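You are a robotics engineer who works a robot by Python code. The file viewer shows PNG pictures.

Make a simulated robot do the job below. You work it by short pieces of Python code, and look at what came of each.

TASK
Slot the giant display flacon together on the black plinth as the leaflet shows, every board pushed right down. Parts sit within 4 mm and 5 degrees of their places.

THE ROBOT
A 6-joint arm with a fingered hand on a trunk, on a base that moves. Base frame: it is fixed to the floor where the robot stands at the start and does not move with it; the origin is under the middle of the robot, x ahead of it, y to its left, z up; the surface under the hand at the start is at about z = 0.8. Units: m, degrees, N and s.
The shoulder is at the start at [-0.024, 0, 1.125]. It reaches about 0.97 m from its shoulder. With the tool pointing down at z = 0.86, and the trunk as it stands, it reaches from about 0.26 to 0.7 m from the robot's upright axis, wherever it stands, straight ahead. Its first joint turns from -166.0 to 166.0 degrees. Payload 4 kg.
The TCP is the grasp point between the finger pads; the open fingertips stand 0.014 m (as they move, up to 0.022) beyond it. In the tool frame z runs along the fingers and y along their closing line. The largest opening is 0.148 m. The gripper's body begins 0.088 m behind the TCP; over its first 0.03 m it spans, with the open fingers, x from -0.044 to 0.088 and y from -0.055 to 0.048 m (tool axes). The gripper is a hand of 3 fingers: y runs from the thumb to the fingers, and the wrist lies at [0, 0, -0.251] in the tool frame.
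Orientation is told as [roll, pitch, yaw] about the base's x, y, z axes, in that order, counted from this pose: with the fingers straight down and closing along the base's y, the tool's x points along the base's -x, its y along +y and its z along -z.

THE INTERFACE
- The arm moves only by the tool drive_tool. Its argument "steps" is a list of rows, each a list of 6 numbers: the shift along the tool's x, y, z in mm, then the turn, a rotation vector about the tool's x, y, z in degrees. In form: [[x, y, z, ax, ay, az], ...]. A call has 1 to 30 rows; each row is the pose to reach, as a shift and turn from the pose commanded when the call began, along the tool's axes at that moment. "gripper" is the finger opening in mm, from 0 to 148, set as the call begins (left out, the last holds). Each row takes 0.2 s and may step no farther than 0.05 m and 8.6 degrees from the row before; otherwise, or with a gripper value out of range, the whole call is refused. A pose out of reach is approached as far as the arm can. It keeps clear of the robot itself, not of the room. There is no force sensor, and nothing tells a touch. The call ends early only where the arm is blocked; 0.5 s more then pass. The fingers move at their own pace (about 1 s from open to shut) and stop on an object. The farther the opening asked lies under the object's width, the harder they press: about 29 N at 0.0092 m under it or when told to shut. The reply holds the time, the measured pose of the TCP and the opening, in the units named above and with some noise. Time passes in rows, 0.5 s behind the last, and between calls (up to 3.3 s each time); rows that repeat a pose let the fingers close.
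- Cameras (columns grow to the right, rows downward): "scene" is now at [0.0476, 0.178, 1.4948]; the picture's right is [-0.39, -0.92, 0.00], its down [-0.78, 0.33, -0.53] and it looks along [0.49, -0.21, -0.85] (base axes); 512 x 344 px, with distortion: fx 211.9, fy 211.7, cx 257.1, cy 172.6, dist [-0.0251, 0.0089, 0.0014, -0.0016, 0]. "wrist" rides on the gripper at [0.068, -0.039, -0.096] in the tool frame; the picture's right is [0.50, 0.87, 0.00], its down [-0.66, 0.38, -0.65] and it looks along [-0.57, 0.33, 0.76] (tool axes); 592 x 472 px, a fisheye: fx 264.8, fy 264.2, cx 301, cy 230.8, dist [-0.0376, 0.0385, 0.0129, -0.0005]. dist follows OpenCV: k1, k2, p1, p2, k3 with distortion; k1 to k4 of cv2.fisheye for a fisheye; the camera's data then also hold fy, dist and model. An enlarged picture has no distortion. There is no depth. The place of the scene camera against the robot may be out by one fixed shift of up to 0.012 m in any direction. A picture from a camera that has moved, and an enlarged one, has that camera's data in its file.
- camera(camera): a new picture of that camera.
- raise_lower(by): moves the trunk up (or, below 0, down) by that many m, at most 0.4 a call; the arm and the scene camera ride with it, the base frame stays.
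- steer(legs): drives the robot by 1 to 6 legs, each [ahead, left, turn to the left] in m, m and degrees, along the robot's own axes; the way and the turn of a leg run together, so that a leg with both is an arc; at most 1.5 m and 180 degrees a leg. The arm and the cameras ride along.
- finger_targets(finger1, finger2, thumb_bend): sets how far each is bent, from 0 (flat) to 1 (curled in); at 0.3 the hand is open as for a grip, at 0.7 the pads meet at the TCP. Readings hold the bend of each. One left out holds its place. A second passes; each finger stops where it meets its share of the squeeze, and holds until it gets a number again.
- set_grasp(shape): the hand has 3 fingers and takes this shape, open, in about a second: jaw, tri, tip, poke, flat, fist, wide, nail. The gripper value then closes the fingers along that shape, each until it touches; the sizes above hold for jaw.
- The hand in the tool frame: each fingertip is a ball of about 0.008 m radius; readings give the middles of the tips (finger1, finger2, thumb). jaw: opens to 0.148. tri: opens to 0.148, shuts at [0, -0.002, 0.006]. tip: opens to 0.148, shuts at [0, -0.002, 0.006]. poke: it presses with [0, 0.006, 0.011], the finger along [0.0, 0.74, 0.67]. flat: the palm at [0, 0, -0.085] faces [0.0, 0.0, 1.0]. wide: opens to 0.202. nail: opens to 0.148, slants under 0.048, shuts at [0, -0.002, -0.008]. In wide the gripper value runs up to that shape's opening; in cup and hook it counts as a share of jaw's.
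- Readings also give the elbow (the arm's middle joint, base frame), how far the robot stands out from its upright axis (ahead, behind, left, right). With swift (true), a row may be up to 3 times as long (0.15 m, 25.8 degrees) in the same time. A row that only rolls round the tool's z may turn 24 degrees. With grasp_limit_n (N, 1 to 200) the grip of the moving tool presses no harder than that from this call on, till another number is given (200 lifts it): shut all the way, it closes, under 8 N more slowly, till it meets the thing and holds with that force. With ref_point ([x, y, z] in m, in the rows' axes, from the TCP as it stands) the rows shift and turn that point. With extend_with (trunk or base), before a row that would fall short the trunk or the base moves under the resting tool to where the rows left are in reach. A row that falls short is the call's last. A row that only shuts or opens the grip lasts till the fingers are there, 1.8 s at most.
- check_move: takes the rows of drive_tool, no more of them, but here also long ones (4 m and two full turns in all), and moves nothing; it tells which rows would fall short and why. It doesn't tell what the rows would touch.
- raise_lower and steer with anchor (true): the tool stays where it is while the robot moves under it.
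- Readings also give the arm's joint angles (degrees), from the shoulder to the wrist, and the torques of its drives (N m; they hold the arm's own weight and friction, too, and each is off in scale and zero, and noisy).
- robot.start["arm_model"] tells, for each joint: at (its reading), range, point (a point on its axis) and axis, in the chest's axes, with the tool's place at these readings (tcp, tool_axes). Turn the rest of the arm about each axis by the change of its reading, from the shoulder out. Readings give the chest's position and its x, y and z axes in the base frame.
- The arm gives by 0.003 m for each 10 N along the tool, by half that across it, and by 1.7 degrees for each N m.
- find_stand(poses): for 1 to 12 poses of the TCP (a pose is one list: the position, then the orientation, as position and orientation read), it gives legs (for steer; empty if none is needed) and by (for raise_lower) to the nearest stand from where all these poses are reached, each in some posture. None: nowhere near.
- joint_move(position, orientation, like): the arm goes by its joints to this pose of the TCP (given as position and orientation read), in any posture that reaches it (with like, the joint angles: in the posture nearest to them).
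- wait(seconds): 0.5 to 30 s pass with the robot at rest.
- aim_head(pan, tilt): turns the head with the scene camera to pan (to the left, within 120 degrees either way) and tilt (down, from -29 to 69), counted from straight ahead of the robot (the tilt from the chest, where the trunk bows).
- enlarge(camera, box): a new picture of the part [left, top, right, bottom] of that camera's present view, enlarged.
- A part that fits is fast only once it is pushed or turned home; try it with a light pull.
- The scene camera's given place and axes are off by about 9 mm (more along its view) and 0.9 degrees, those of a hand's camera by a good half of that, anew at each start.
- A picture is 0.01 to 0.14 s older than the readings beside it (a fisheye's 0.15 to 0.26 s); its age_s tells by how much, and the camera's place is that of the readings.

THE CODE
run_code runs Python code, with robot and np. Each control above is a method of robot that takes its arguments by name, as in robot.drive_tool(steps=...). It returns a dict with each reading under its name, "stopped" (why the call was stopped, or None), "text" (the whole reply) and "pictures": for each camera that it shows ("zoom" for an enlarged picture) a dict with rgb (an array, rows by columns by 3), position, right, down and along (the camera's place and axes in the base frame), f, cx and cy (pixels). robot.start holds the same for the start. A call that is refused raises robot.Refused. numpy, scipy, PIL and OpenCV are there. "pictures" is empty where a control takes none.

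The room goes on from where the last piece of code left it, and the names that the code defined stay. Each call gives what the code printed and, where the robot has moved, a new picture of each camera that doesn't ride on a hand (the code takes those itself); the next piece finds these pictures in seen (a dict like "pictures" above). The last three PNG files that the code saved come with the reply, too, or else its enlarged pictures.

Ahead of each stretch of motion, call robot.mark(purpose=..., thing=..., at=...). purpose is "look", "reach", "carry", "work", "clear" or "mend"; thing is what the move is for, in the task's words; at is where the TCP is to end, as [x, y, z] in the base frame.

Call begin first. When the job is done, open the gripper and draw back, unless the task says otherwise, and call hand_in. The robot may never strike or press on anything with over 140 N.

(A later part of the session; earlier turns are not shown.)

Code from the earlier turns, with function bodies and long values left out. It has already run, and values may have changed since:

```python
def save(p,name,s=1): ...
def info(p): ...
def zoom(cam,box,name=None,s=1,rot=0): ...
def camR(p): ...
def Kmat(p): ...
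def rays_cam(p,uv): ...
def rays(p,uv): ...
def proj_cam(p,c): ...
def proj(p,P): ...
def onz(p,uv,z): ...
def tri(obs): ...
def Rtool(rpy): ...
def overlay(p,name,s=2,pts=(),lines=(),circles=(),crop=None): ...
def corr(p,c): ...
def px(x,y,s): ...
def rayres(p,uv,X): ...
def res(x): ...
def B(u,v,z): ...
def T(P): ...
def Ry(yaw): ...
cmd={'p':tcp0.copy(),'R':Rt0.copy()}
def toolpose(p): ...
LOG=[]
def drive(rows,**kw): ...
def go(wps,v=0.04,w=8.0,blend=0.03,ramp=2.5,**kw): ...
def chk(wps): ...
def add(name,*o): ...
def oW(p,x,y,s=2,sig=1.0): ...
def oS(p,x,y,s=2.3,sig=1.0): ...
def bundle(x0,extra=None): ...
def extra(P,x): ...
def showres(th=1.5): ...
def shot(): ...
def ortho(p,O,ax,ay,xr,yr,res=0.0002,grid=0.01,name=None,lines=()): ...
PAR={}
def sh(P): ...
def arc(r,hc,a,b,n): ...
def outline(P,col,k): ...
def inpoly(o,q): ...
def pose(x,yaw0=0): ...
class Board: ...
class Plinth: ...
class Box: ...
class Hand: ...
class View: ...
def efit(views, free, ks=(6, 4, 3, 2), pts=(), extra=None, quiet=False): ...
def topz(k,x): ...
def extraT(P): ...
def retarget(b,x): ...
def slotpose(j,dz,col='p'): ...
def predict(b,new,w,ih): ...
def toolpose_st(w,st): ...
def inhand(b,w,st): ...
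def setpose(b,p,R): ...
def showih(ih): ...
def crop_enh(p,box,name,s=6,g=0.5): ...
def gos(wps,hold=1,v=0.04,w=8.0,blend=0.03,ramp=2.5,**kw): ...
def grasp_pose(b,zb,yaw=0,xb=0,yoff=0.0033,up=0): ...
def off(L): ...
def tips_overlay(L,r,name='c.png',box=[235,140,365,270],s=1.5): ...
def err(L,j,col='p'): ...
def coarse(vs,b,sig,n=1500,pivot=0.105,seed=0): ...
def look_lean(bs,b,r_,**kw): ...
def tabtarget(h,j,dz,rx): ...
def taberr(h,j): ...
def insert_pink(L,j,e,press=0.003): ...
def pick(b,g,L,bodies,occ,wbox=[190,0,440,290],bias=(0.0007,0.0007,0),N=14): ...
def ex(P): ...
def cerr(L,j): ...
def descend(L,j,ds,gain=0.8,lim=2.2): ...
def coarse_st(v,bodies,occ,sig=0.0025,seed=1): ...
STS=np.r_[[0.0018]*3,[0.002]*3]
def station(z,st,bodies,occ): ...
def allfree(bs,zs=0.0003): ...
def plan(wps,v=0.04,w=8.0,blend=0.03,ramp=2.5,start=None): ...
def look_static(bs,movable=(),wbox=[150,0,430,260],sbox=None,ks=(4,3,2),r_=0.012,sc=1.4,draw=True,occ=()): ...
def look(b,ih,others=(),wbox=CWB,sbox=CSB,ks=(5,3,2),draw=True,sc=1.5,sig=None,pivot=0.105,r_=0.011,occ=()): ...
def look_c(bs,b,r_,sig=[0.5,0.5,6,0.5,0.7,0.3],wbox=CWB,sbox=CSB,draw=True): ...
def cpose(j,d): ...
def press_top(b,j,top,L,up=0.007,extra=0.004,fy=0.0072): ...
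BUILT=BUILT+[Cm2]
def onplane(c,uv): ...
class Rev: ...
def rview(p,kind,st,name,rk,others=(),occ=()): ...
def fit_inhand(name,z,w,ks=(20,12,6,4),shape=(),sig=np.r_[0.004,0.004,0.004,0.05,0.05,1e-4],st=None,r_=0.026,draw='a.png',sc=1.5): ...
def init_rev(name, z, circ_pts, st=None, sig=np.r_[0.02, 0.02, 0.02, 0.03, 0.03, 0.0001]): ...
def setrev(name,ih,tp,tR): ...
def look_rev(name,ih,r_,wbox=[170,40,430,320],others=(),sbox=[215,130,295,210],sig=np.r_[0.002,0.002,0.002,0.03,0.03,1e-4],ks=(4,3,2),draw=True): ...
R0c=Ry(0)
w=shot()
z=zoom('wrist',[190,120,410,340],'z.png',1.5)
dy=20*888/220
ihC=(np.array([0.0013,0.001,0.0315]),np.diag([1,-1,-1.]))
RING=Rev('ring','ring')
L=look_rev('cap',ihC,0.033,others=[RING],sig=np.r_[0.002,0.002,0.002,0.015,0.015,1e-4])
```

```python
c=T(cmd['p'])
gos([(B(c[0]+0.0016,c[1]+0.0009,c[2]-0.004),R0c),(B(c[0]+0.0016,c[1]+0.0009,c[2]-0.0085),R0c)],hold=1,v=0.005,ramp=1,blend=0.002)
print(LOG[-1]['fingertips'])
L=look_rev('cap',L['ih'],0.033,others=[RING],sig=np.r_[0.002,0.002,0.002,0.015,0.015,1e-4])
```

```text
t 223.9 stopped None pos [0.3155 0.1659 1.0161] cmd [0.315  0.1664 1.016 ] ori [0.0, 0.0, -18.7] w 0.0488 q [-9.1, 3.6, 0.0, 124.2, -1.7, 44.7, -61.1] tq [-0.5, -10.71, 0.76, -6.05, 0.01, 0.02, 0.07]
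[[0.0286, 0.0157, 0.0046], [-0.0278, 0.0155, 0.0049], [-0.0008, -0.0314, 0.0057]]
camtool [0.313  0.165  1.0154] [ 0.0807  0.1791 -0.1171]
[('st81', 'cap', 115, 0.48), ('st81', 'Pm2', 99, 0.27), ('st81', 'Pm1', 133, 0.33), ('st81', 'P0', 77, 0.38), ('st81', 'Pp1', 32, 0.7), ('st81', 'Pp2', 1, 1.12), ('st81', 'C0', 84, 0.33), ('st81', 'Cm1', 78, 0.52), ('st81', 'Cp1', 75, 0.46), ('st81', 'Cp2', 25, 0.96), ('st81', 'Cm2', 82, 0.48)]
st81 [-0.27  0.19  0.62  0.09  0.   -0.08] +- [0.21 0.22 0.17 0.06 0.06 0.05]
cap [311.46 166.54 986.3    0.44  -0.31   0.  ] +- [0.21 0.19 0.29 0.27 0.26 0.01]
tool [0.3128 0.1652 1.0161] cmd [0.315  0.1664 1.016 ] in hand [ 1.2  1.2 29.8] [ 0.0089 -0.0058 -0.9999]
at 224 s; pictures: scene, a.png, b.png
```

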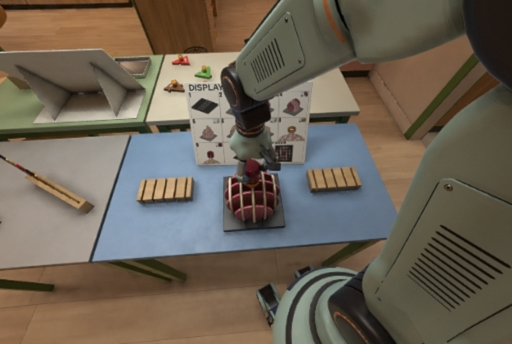

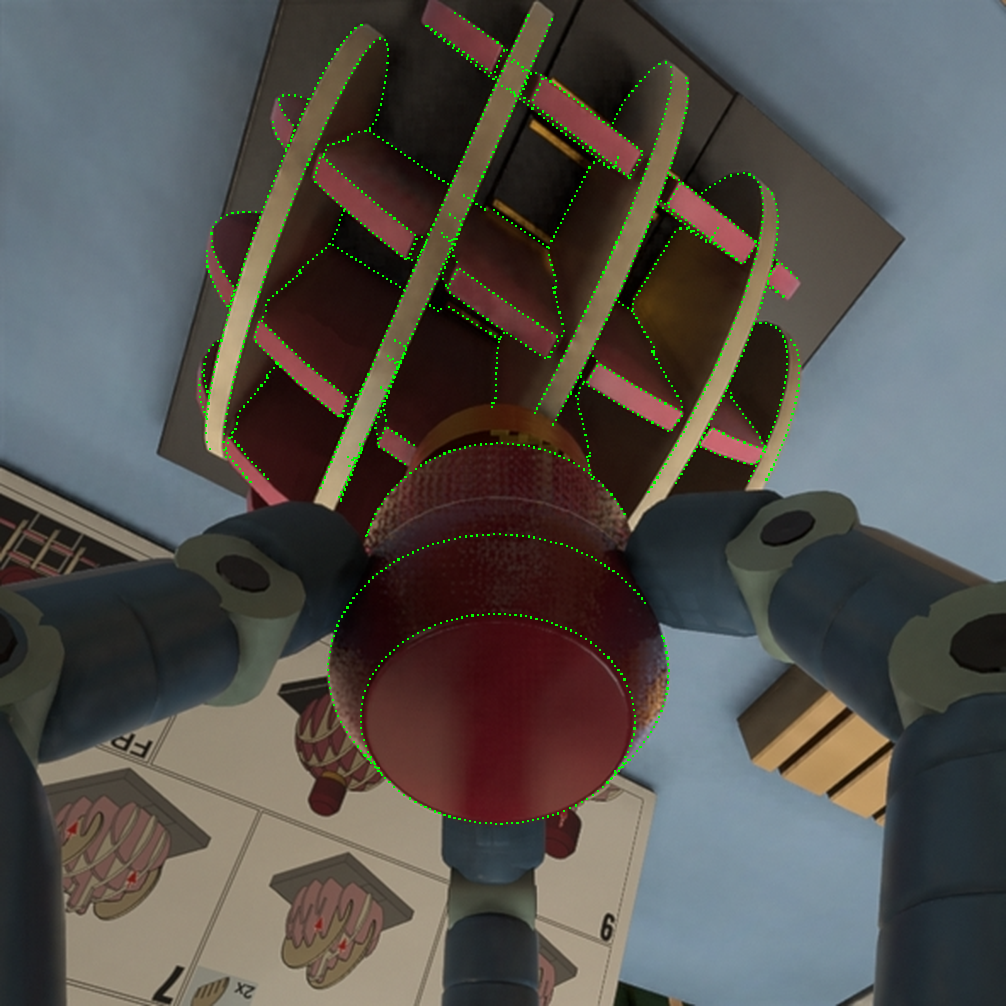

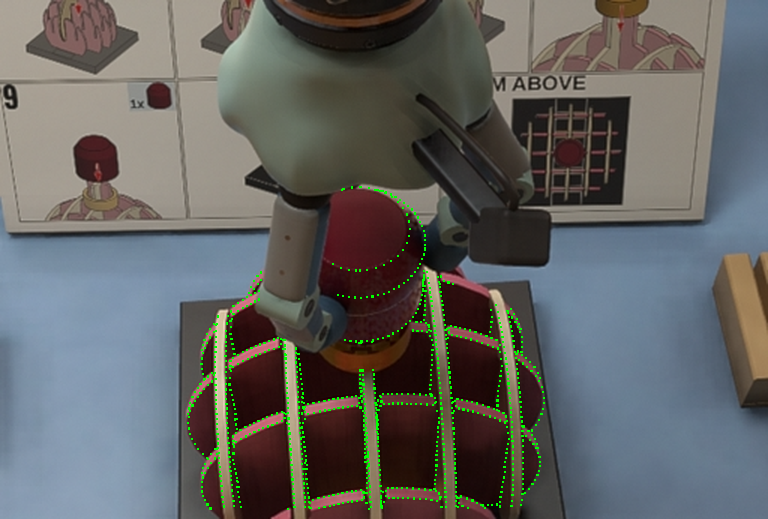

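```python
c=T(cmd['p'])
r=gos([(B(c[0]-0.0003,c[1]-0.0007,c[2]-0.008),R0c)],hold=0,v=0.004,ramp=1)
if r['joint torques'][1]<-9.0 and r['joint torques'][3]<-3.3:
    r=gos([(B(c[0]-0.0003,c[1]-0.0007,0.9955),R0c)],hold=1,v=0.005,ramp=1.5)
print(LOG[-1]['fingertips'])
L=look_rev('cap',L['ih'],0.033,others=[RING],sig=np.r_[0.002,0.002,0.002,0.015,0.015,1e-4],ks=(6,4,3,2))
```

```text
t 225.0 stopped None pos [0.314  0.164  1.0081] cmd [0.3147 0.1657 1.008 ] ori [0.0, 0.0, -18.7] w 0.0491 q [-8.9, 4.4, 0.0, 124.8, -1.7, 43.4, -61.3] tq [0.39, -11.47, 0.73, -5.38, 0.01, -0.12, 0.0]
t 226.2 stopped None pos [0.3141 0.164  0.9971] cmd [0.3147 0.1657 0.9955] ori [0.0, 0.0, -18.7] w 0.0491 q [-8.8, 5.6, 0.0, 125.4, -1.7, 41.5, -61.2] tq [0.09, -9.67, 0.66, -4.03, 0.02, 0.05, 0.0]
[[0.0285, 0.0165, 0.0049], [-0.0278, 0.0155, 0.0049], [-0.0001, -0.0313, 0.0045]]
camtool [0.3136 0.1642 0.9968] [0.0576 0.0899 0.0309]
[('st82', 'cap', 115, 0.45), ('st82', 'Pm2', 97, 0.36), ('st82', 'Pm1', 136, 0.4), ('st82', 'P0', 81, 0.39), ('st82', 'Pp1', 16, 0.77), ('st82', 'Pp2', 3, 0.37), ('st82', 'C0', 86, 0.29), ('st82', 'Cm1', 81, 0.46), ('st82', 'Cp1', 67, 0.75), ('st82', 'Cp2', 21, 1.04), ('st82', 'Cm2', 85, 0.32)]
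st82 [-0.93  0.    0.62  0.05  0.07 -0.2 ] +- [0.19 0.19 0.15 0.06 0.05 0.05]
cap [311.44 165.29 967.98   0.11  -0.02   0.  ] +- [0.21 0.19 0.28 0.28 0.27 0.01]
tool [0.3127 0.164  0.9974] cmd [0.3147 0.1657 0.9955] in hand [ 1.2  1.2 29.4] [ 0.0034 -0.0007 -1.    ]
at 226 s; pictures: scene, a.png, b.png
```

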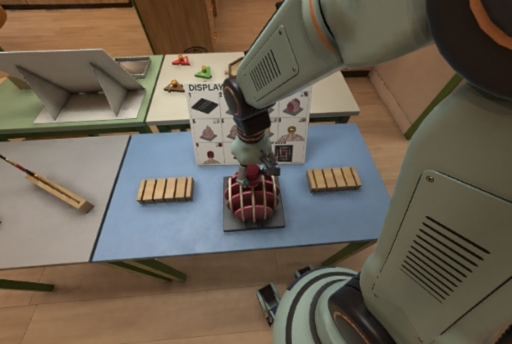

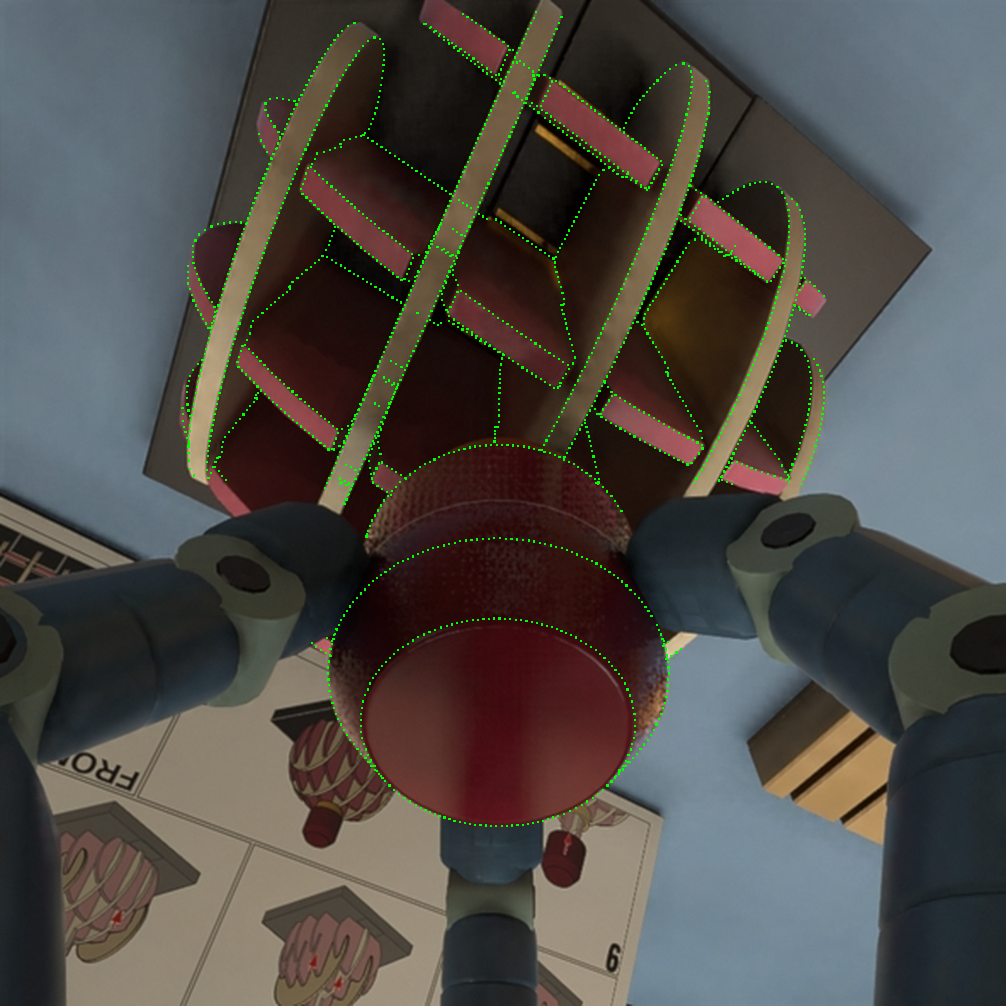

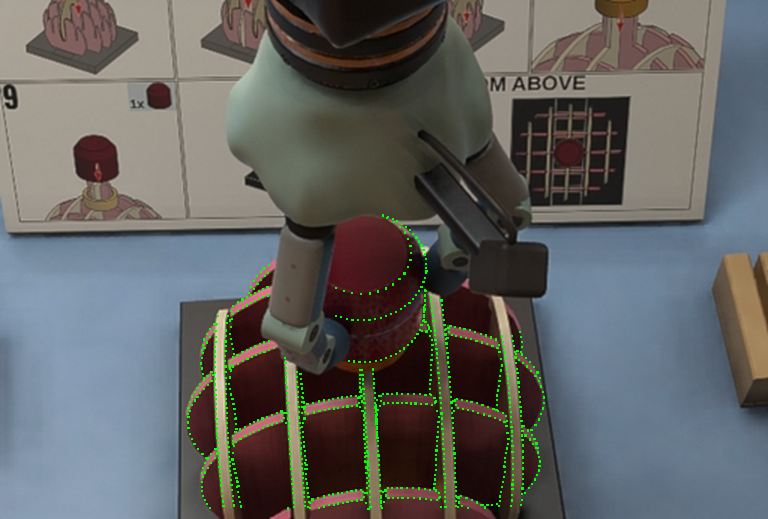

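```python
c=T(cmd['p'])
robot.mark(purpose='work',thing='cap',at=B(c[0],c[1],c[2]-0.003).tolist())
r=gos([(B(c[0],c[1],c[2]-0.003),R0c)],hold=1,v=0.002,ramp=1)
print(LOG[-1]['fingertips'])
L=look_rev('cap',L['ih'],0.033,others=[RING],sig=np.r_[0.002,0.002,0.002,0.015,0.015,1e-4],ks=(6,4,3,2))
```

```text
t 227.1 stopped None pos [0.3143 0.1643 0.9968] cmd [0.3147 0.1657 0.9925] ori [0.0, 0.0, -18.7] w 0.0497 q [-8.9, 5.7, 0.0, 125.4, -1.8, 41.4, -61.2] tq [0.13, -7.61, 0.66, -2.41, 0.07, -0.04, 0.06]
[[0.0285, 0.0165, 0.0049], [-0.0278, 0.0155, 0.0049], [0.0001, -0.0298, 0.0054]]
camtool [0.3127 0.1641 0.9966] [ 0.0437  0.0654 -0.0213]
[('st83', 'cap', 114, 0.37), ('st83', 'Pm2', 95, 0.37), ('st83', 'Pm1', 136, 0.38), ('st83', 'P0', 83, 0.37), ('st83', 'Pp1', 17, 0.88), ('st83', 'Pp2', 3, 0.46), ('st83', 'C0', 87, 0.37), ('st83', 'Cm1', 84, 0.47), ('st83', 'Cp1', 66, 0.79), ('st83', 'Cp2', 21, 0.98), ('st83', 'Cm2', 86, 0.37)]
st83 [-0.03  0.07  0.02  0.07  0.04 -0.17] +- [0.19 0.19 0.15 0.06 0.06 0.05]
cap [311.51 165.35 967.85  -0.05   0.1    0.  ] +- [0.2  0.18 0.27 0.26 0.25 0.01]
tool [0.3127 0.1641 0.9966] cmd [0.3147 0.1657 0.9925] in hand [ 1.2  1.2 28.8] [ 0.0002  0.0024 -1.    ]
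at 227 s; pictures: scene, a.png, b.png
```

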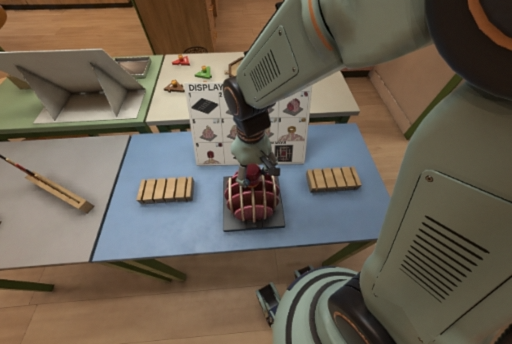

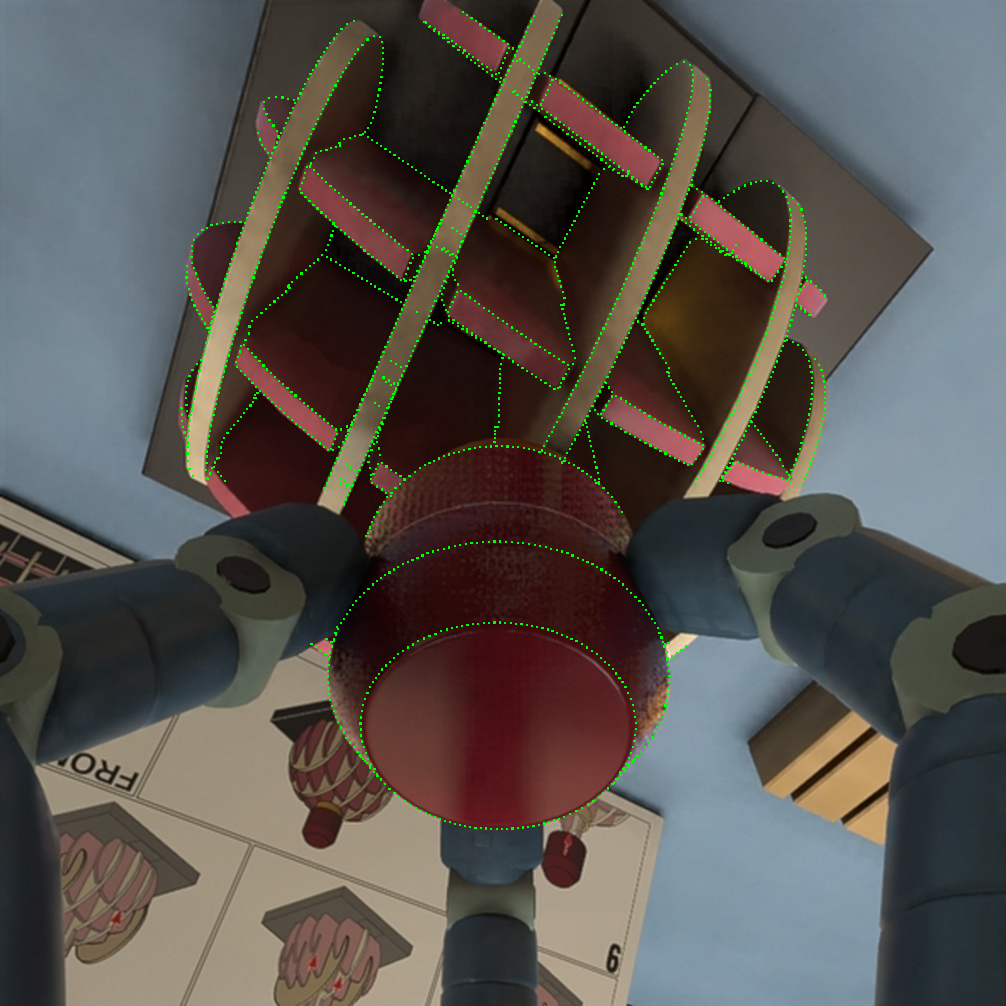

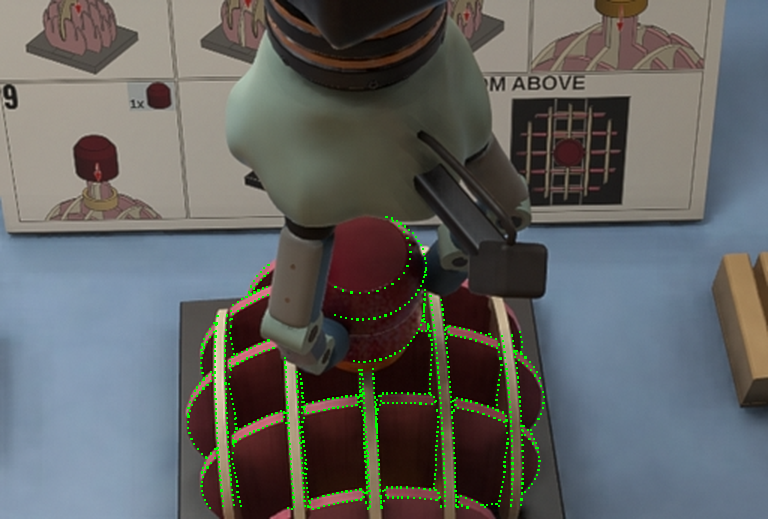

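```python
c=T(cmd['p'])
robot.mark(purpose='clear',thing='cap',at=B(0.28,-0.02,1.08).tolist())
drive([[0]*6],gripper=84)
gos([(B(c[0],c[1],1.075),R0c),(B(0.28,-0.02,1.08),R0c)],hold=1,blend=0.025)
zs=zoom('scene',[210,145,300,240],'zs.png',1.7)
w=shot(); save(w,'w.png',1.5)
```

```text
t 228.3 stopped None pos [0.3129 0.1651 0.9924] cmd [0.3147 0.1657 0.9925] ori [0.0, 0.0, -18.7] w 0.0832 q [-8.9, 6.0, 0.0, 125.8, -1.8, 40.7, -61.2] tq [0.16, -11.16, 0.53, -4.94, 0.03, -0.03, 0.01]
t 230.6 stopped None pos [ 0.2801 -0.0196  1.0797] cmd [ 0.28 -0.02  1.08] ori [0.1, 0.0, -18.6] w 0.0833 q [23.4, -12.7, 0.0, 131.4, 3.8, 54.4, -96.8] tq [1.25, -6.34, 0.81, -6.13, -0.1, 0.05, 0.0]
camtool [ 0.279  -0.0221  1.0811] [0.0573 0.0856 0.0002]
at 231 s; pictures: scene, zs.png, w.png
```

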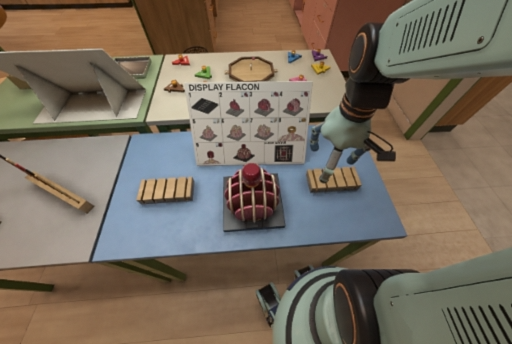

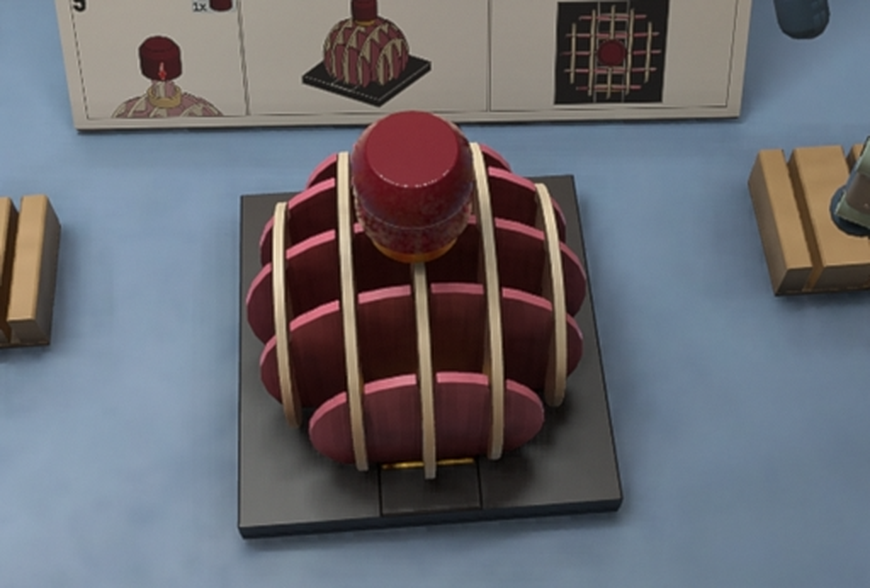

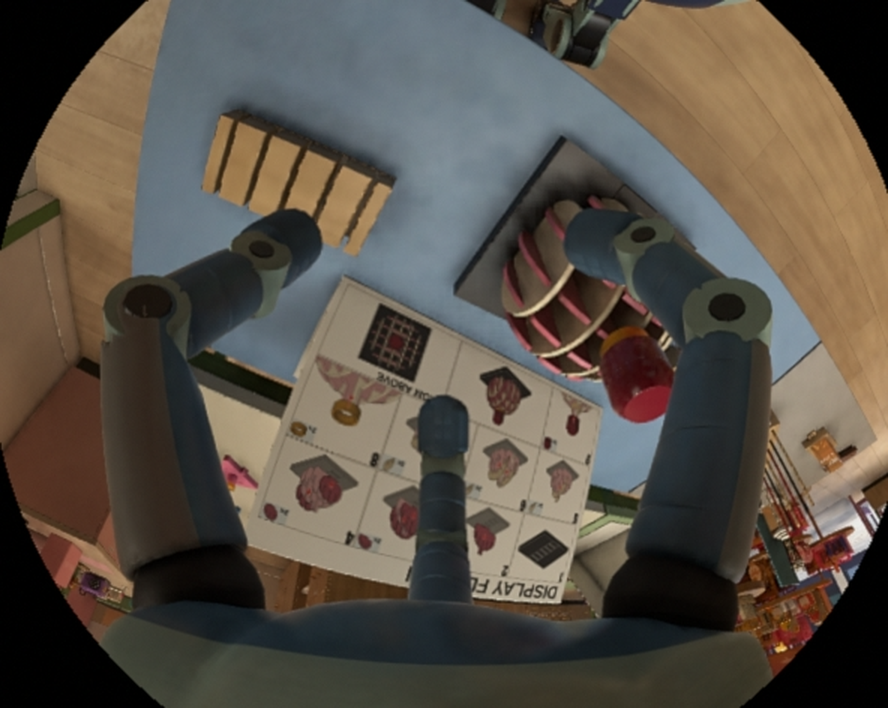

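```python
zw=zoom('wrist',[290,110,470,290],'zw.png',1.5,rot=180)
zs=zoom('scene',[215,155,292,235])
H=Hand(*toolpose(w),0.05)
PAR['ring']=np.r_[0.3115,0.1653,0.951,0,0,0]; PAR['cap']=np.r_[0.3115,0.1653,0.9675,0,0,0]
CAP=Rev('cap','cap'); RING=Rev('ring','ring')
def mk(p,kind,st,occ):
    a=Rev('cap','cap'); b=Rev('ring','ring'); v=View(p,kind,st,[a,b]+list(BUILT),occ); cp=v.cam(PAR)['position']; a.setsil(PAR,cp); b.setsil(PAR,cp); return v
station(zw,'stF',BUILT,[H,CAP,RING])
vw=mk(zw,'w','stF',[H]); vs_=mk(zs,'s','stS1',[])
fr={'stF':(0,STS),'stS1':(0,STS),'cap':(None,np.r_[0.002,0.002,0.003,0.03,0.03,1e-4]),'ring':(None,np.r_[0.001,0.001,0.003,0.02,0.02,1e-4])}
efit([vw,vs_],fr,ks=(4,3,2))
old={b.name:PAR[b.name].copy() for b in BUILT}
fr.update({b.name:(None,np.r_[0.001,0.001,0.002,0.02,0.01,0.02]) for b in BUILT})
efit([vw,vs_],fr,ks=(4,3,2),quiet=True)
for b in BUILT: print(b.name,np.round(PAR[b.name]*np.r_[[1000]*3,[57.3]*3],1))
vw.draw('a.png',1.5); vs_.draw('b.png',1.6)
```

```text
[('stF', 'cap', 45, 0.27), ('stF', 'ring', 12, 0.09), ('stF', 'Pm2', 8, 0.71), ('stF', 'Pm1', 10, 0.14), ('stF', 'P0', 82, 0.18), ('stF', 'Pp1', 84, 0.49), ('stF', 'Pp2', 52, 0.36), ('stF', 'C0', 18, 0.51), ('stF', 'Cm1', 57, 0.36), ('stF', 'Cp1', 8, 0.96), ('stF', 'Cm2', 65, 0.43), ('stS1', 'cap', 97, 0.4), ('stS1', 'ring', 14, 0.32), ('stS1', 'Pm2', 81, 0.5), ('stS1', 'Pm1', 95, 0.34), ('stS1', 'P0', 71, 0.52), ('stS1', 'Pp1', 53, 0.51), ('stS1', 'Pp2', 21, 0.43), ('stS1', 'C0', 45, 0.46), ('stS1', 'Cm1', 57, 0.25), ('stS1', 'Cp1', 63, 0.38), ('stS1', 'Cp2', 41, 0.26), ('stS1', 'Cm2', 40, 0.24)]
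stF [-1.42  0.84 -2.16  0.23  0.11 -0.06] +- [0.46 0.55 0.4  0.08 0.07 0.08]
stS1 [-0.45 -0.27  0.37  0.03 -0.01 -0.1 ] +- [0.87 0.84 0.68 0.07 0.08 0.07]
cap [311.16 165.49 966.84  -0.56   1.07   0.  ] +- [0.32 0.31 0.34 0.44 0.47 0.01]
ring [310.77 165.71 950.56  -0.22  -0.13   0.  ] +- [0.42 0.51 0.68 1.07 1.08 0.01]
Pm2 [243.8 165.1 823.7   0.1  -0.    0.4]
Pm1 [277.9 165.1 822.9  -0.    0.    0.6]
P0 [311.9 165.5 822.7  -0.   -0.1   0.5]
Pp1 [345.7 165.2 822.8   0.2   0.1   0.7]
Pp2 [379.7 165.3 823.    0.1  -0.    0.4]
C0 [311.4 164.8 823.5  -0.   -0.   -0.2]
Cm1 [312.  131.5 823.5   0.1   0.    0. ]
Cp1 [311.3 199.4 823.1  -0.1   0.1   0. ]
Cp2 [311.5 233.3 822.7  -0.    0.   -0.1]
Cm2 [312.5  96.9 823.6  -0.3   0.1   0.1]
at 231 s; pictures: zw.png, a.png, b.png
```

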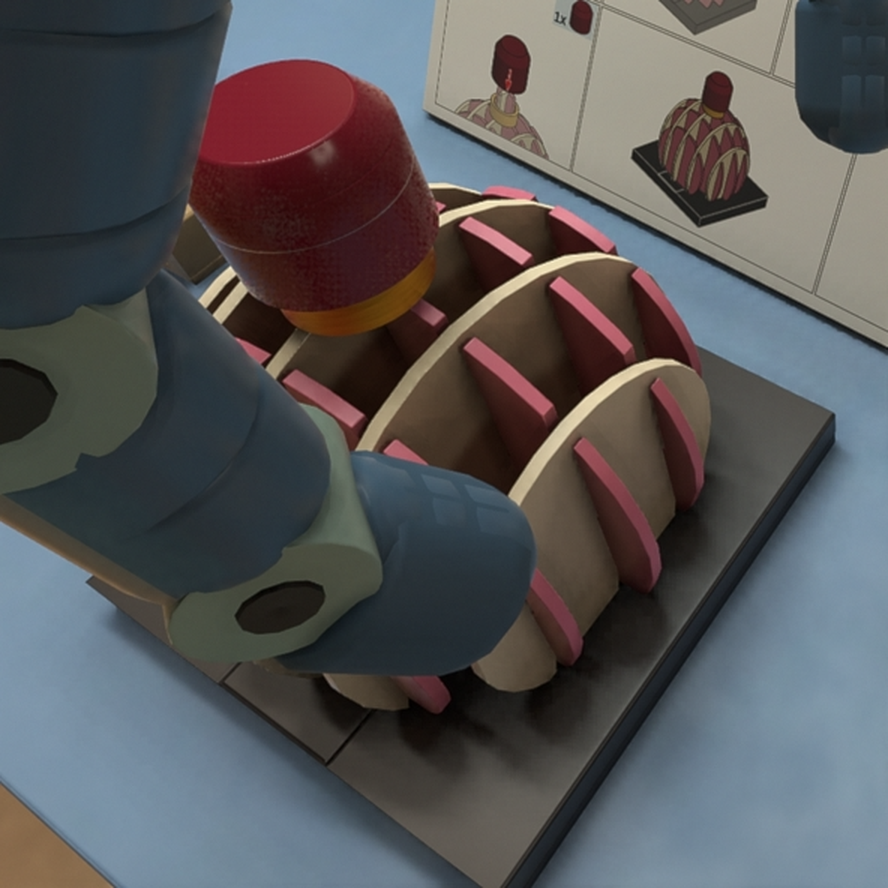

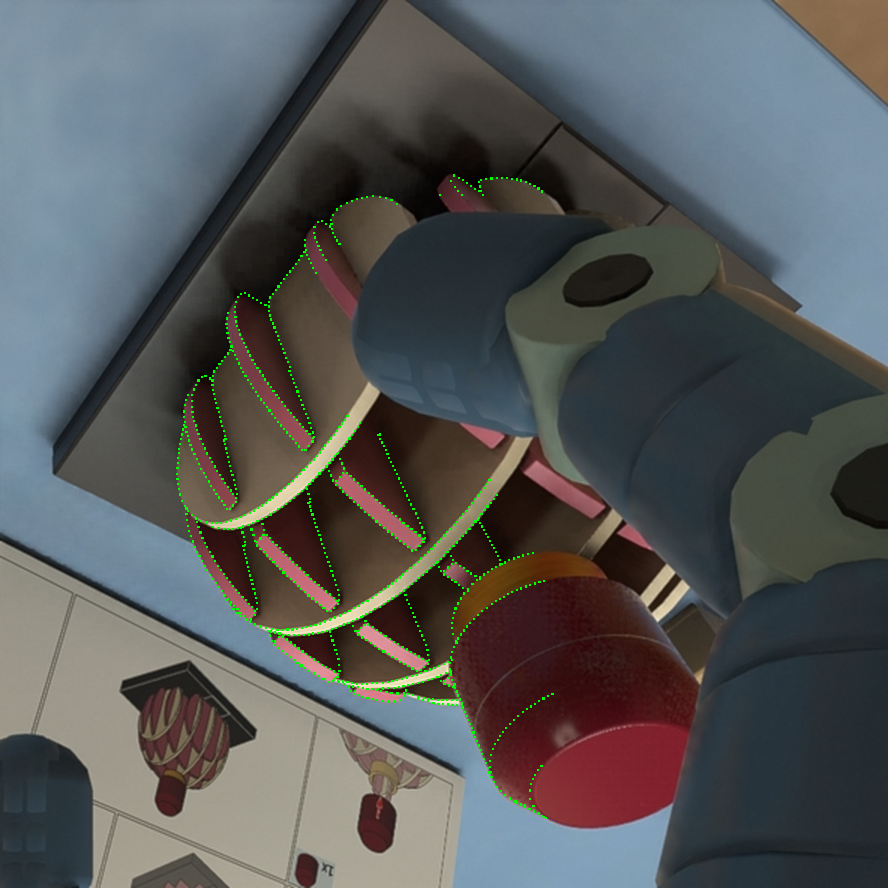

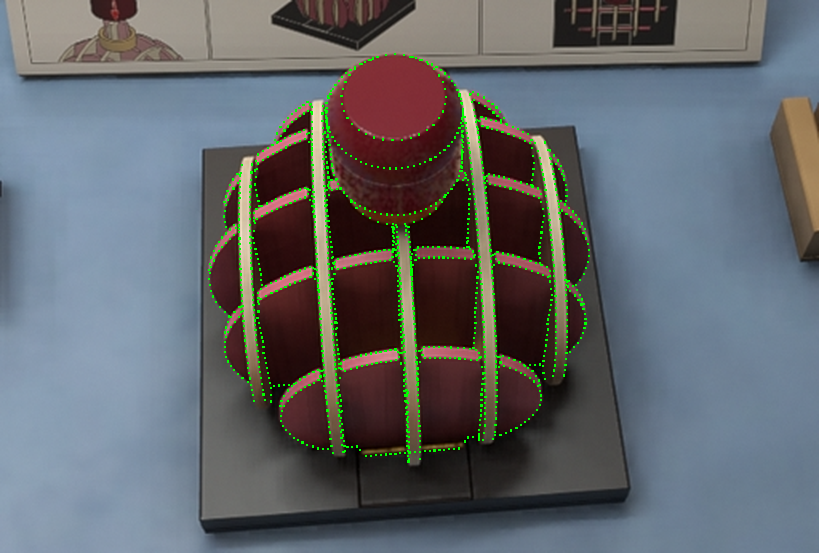

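Request:
hand_in()

```text
Handed in.
```

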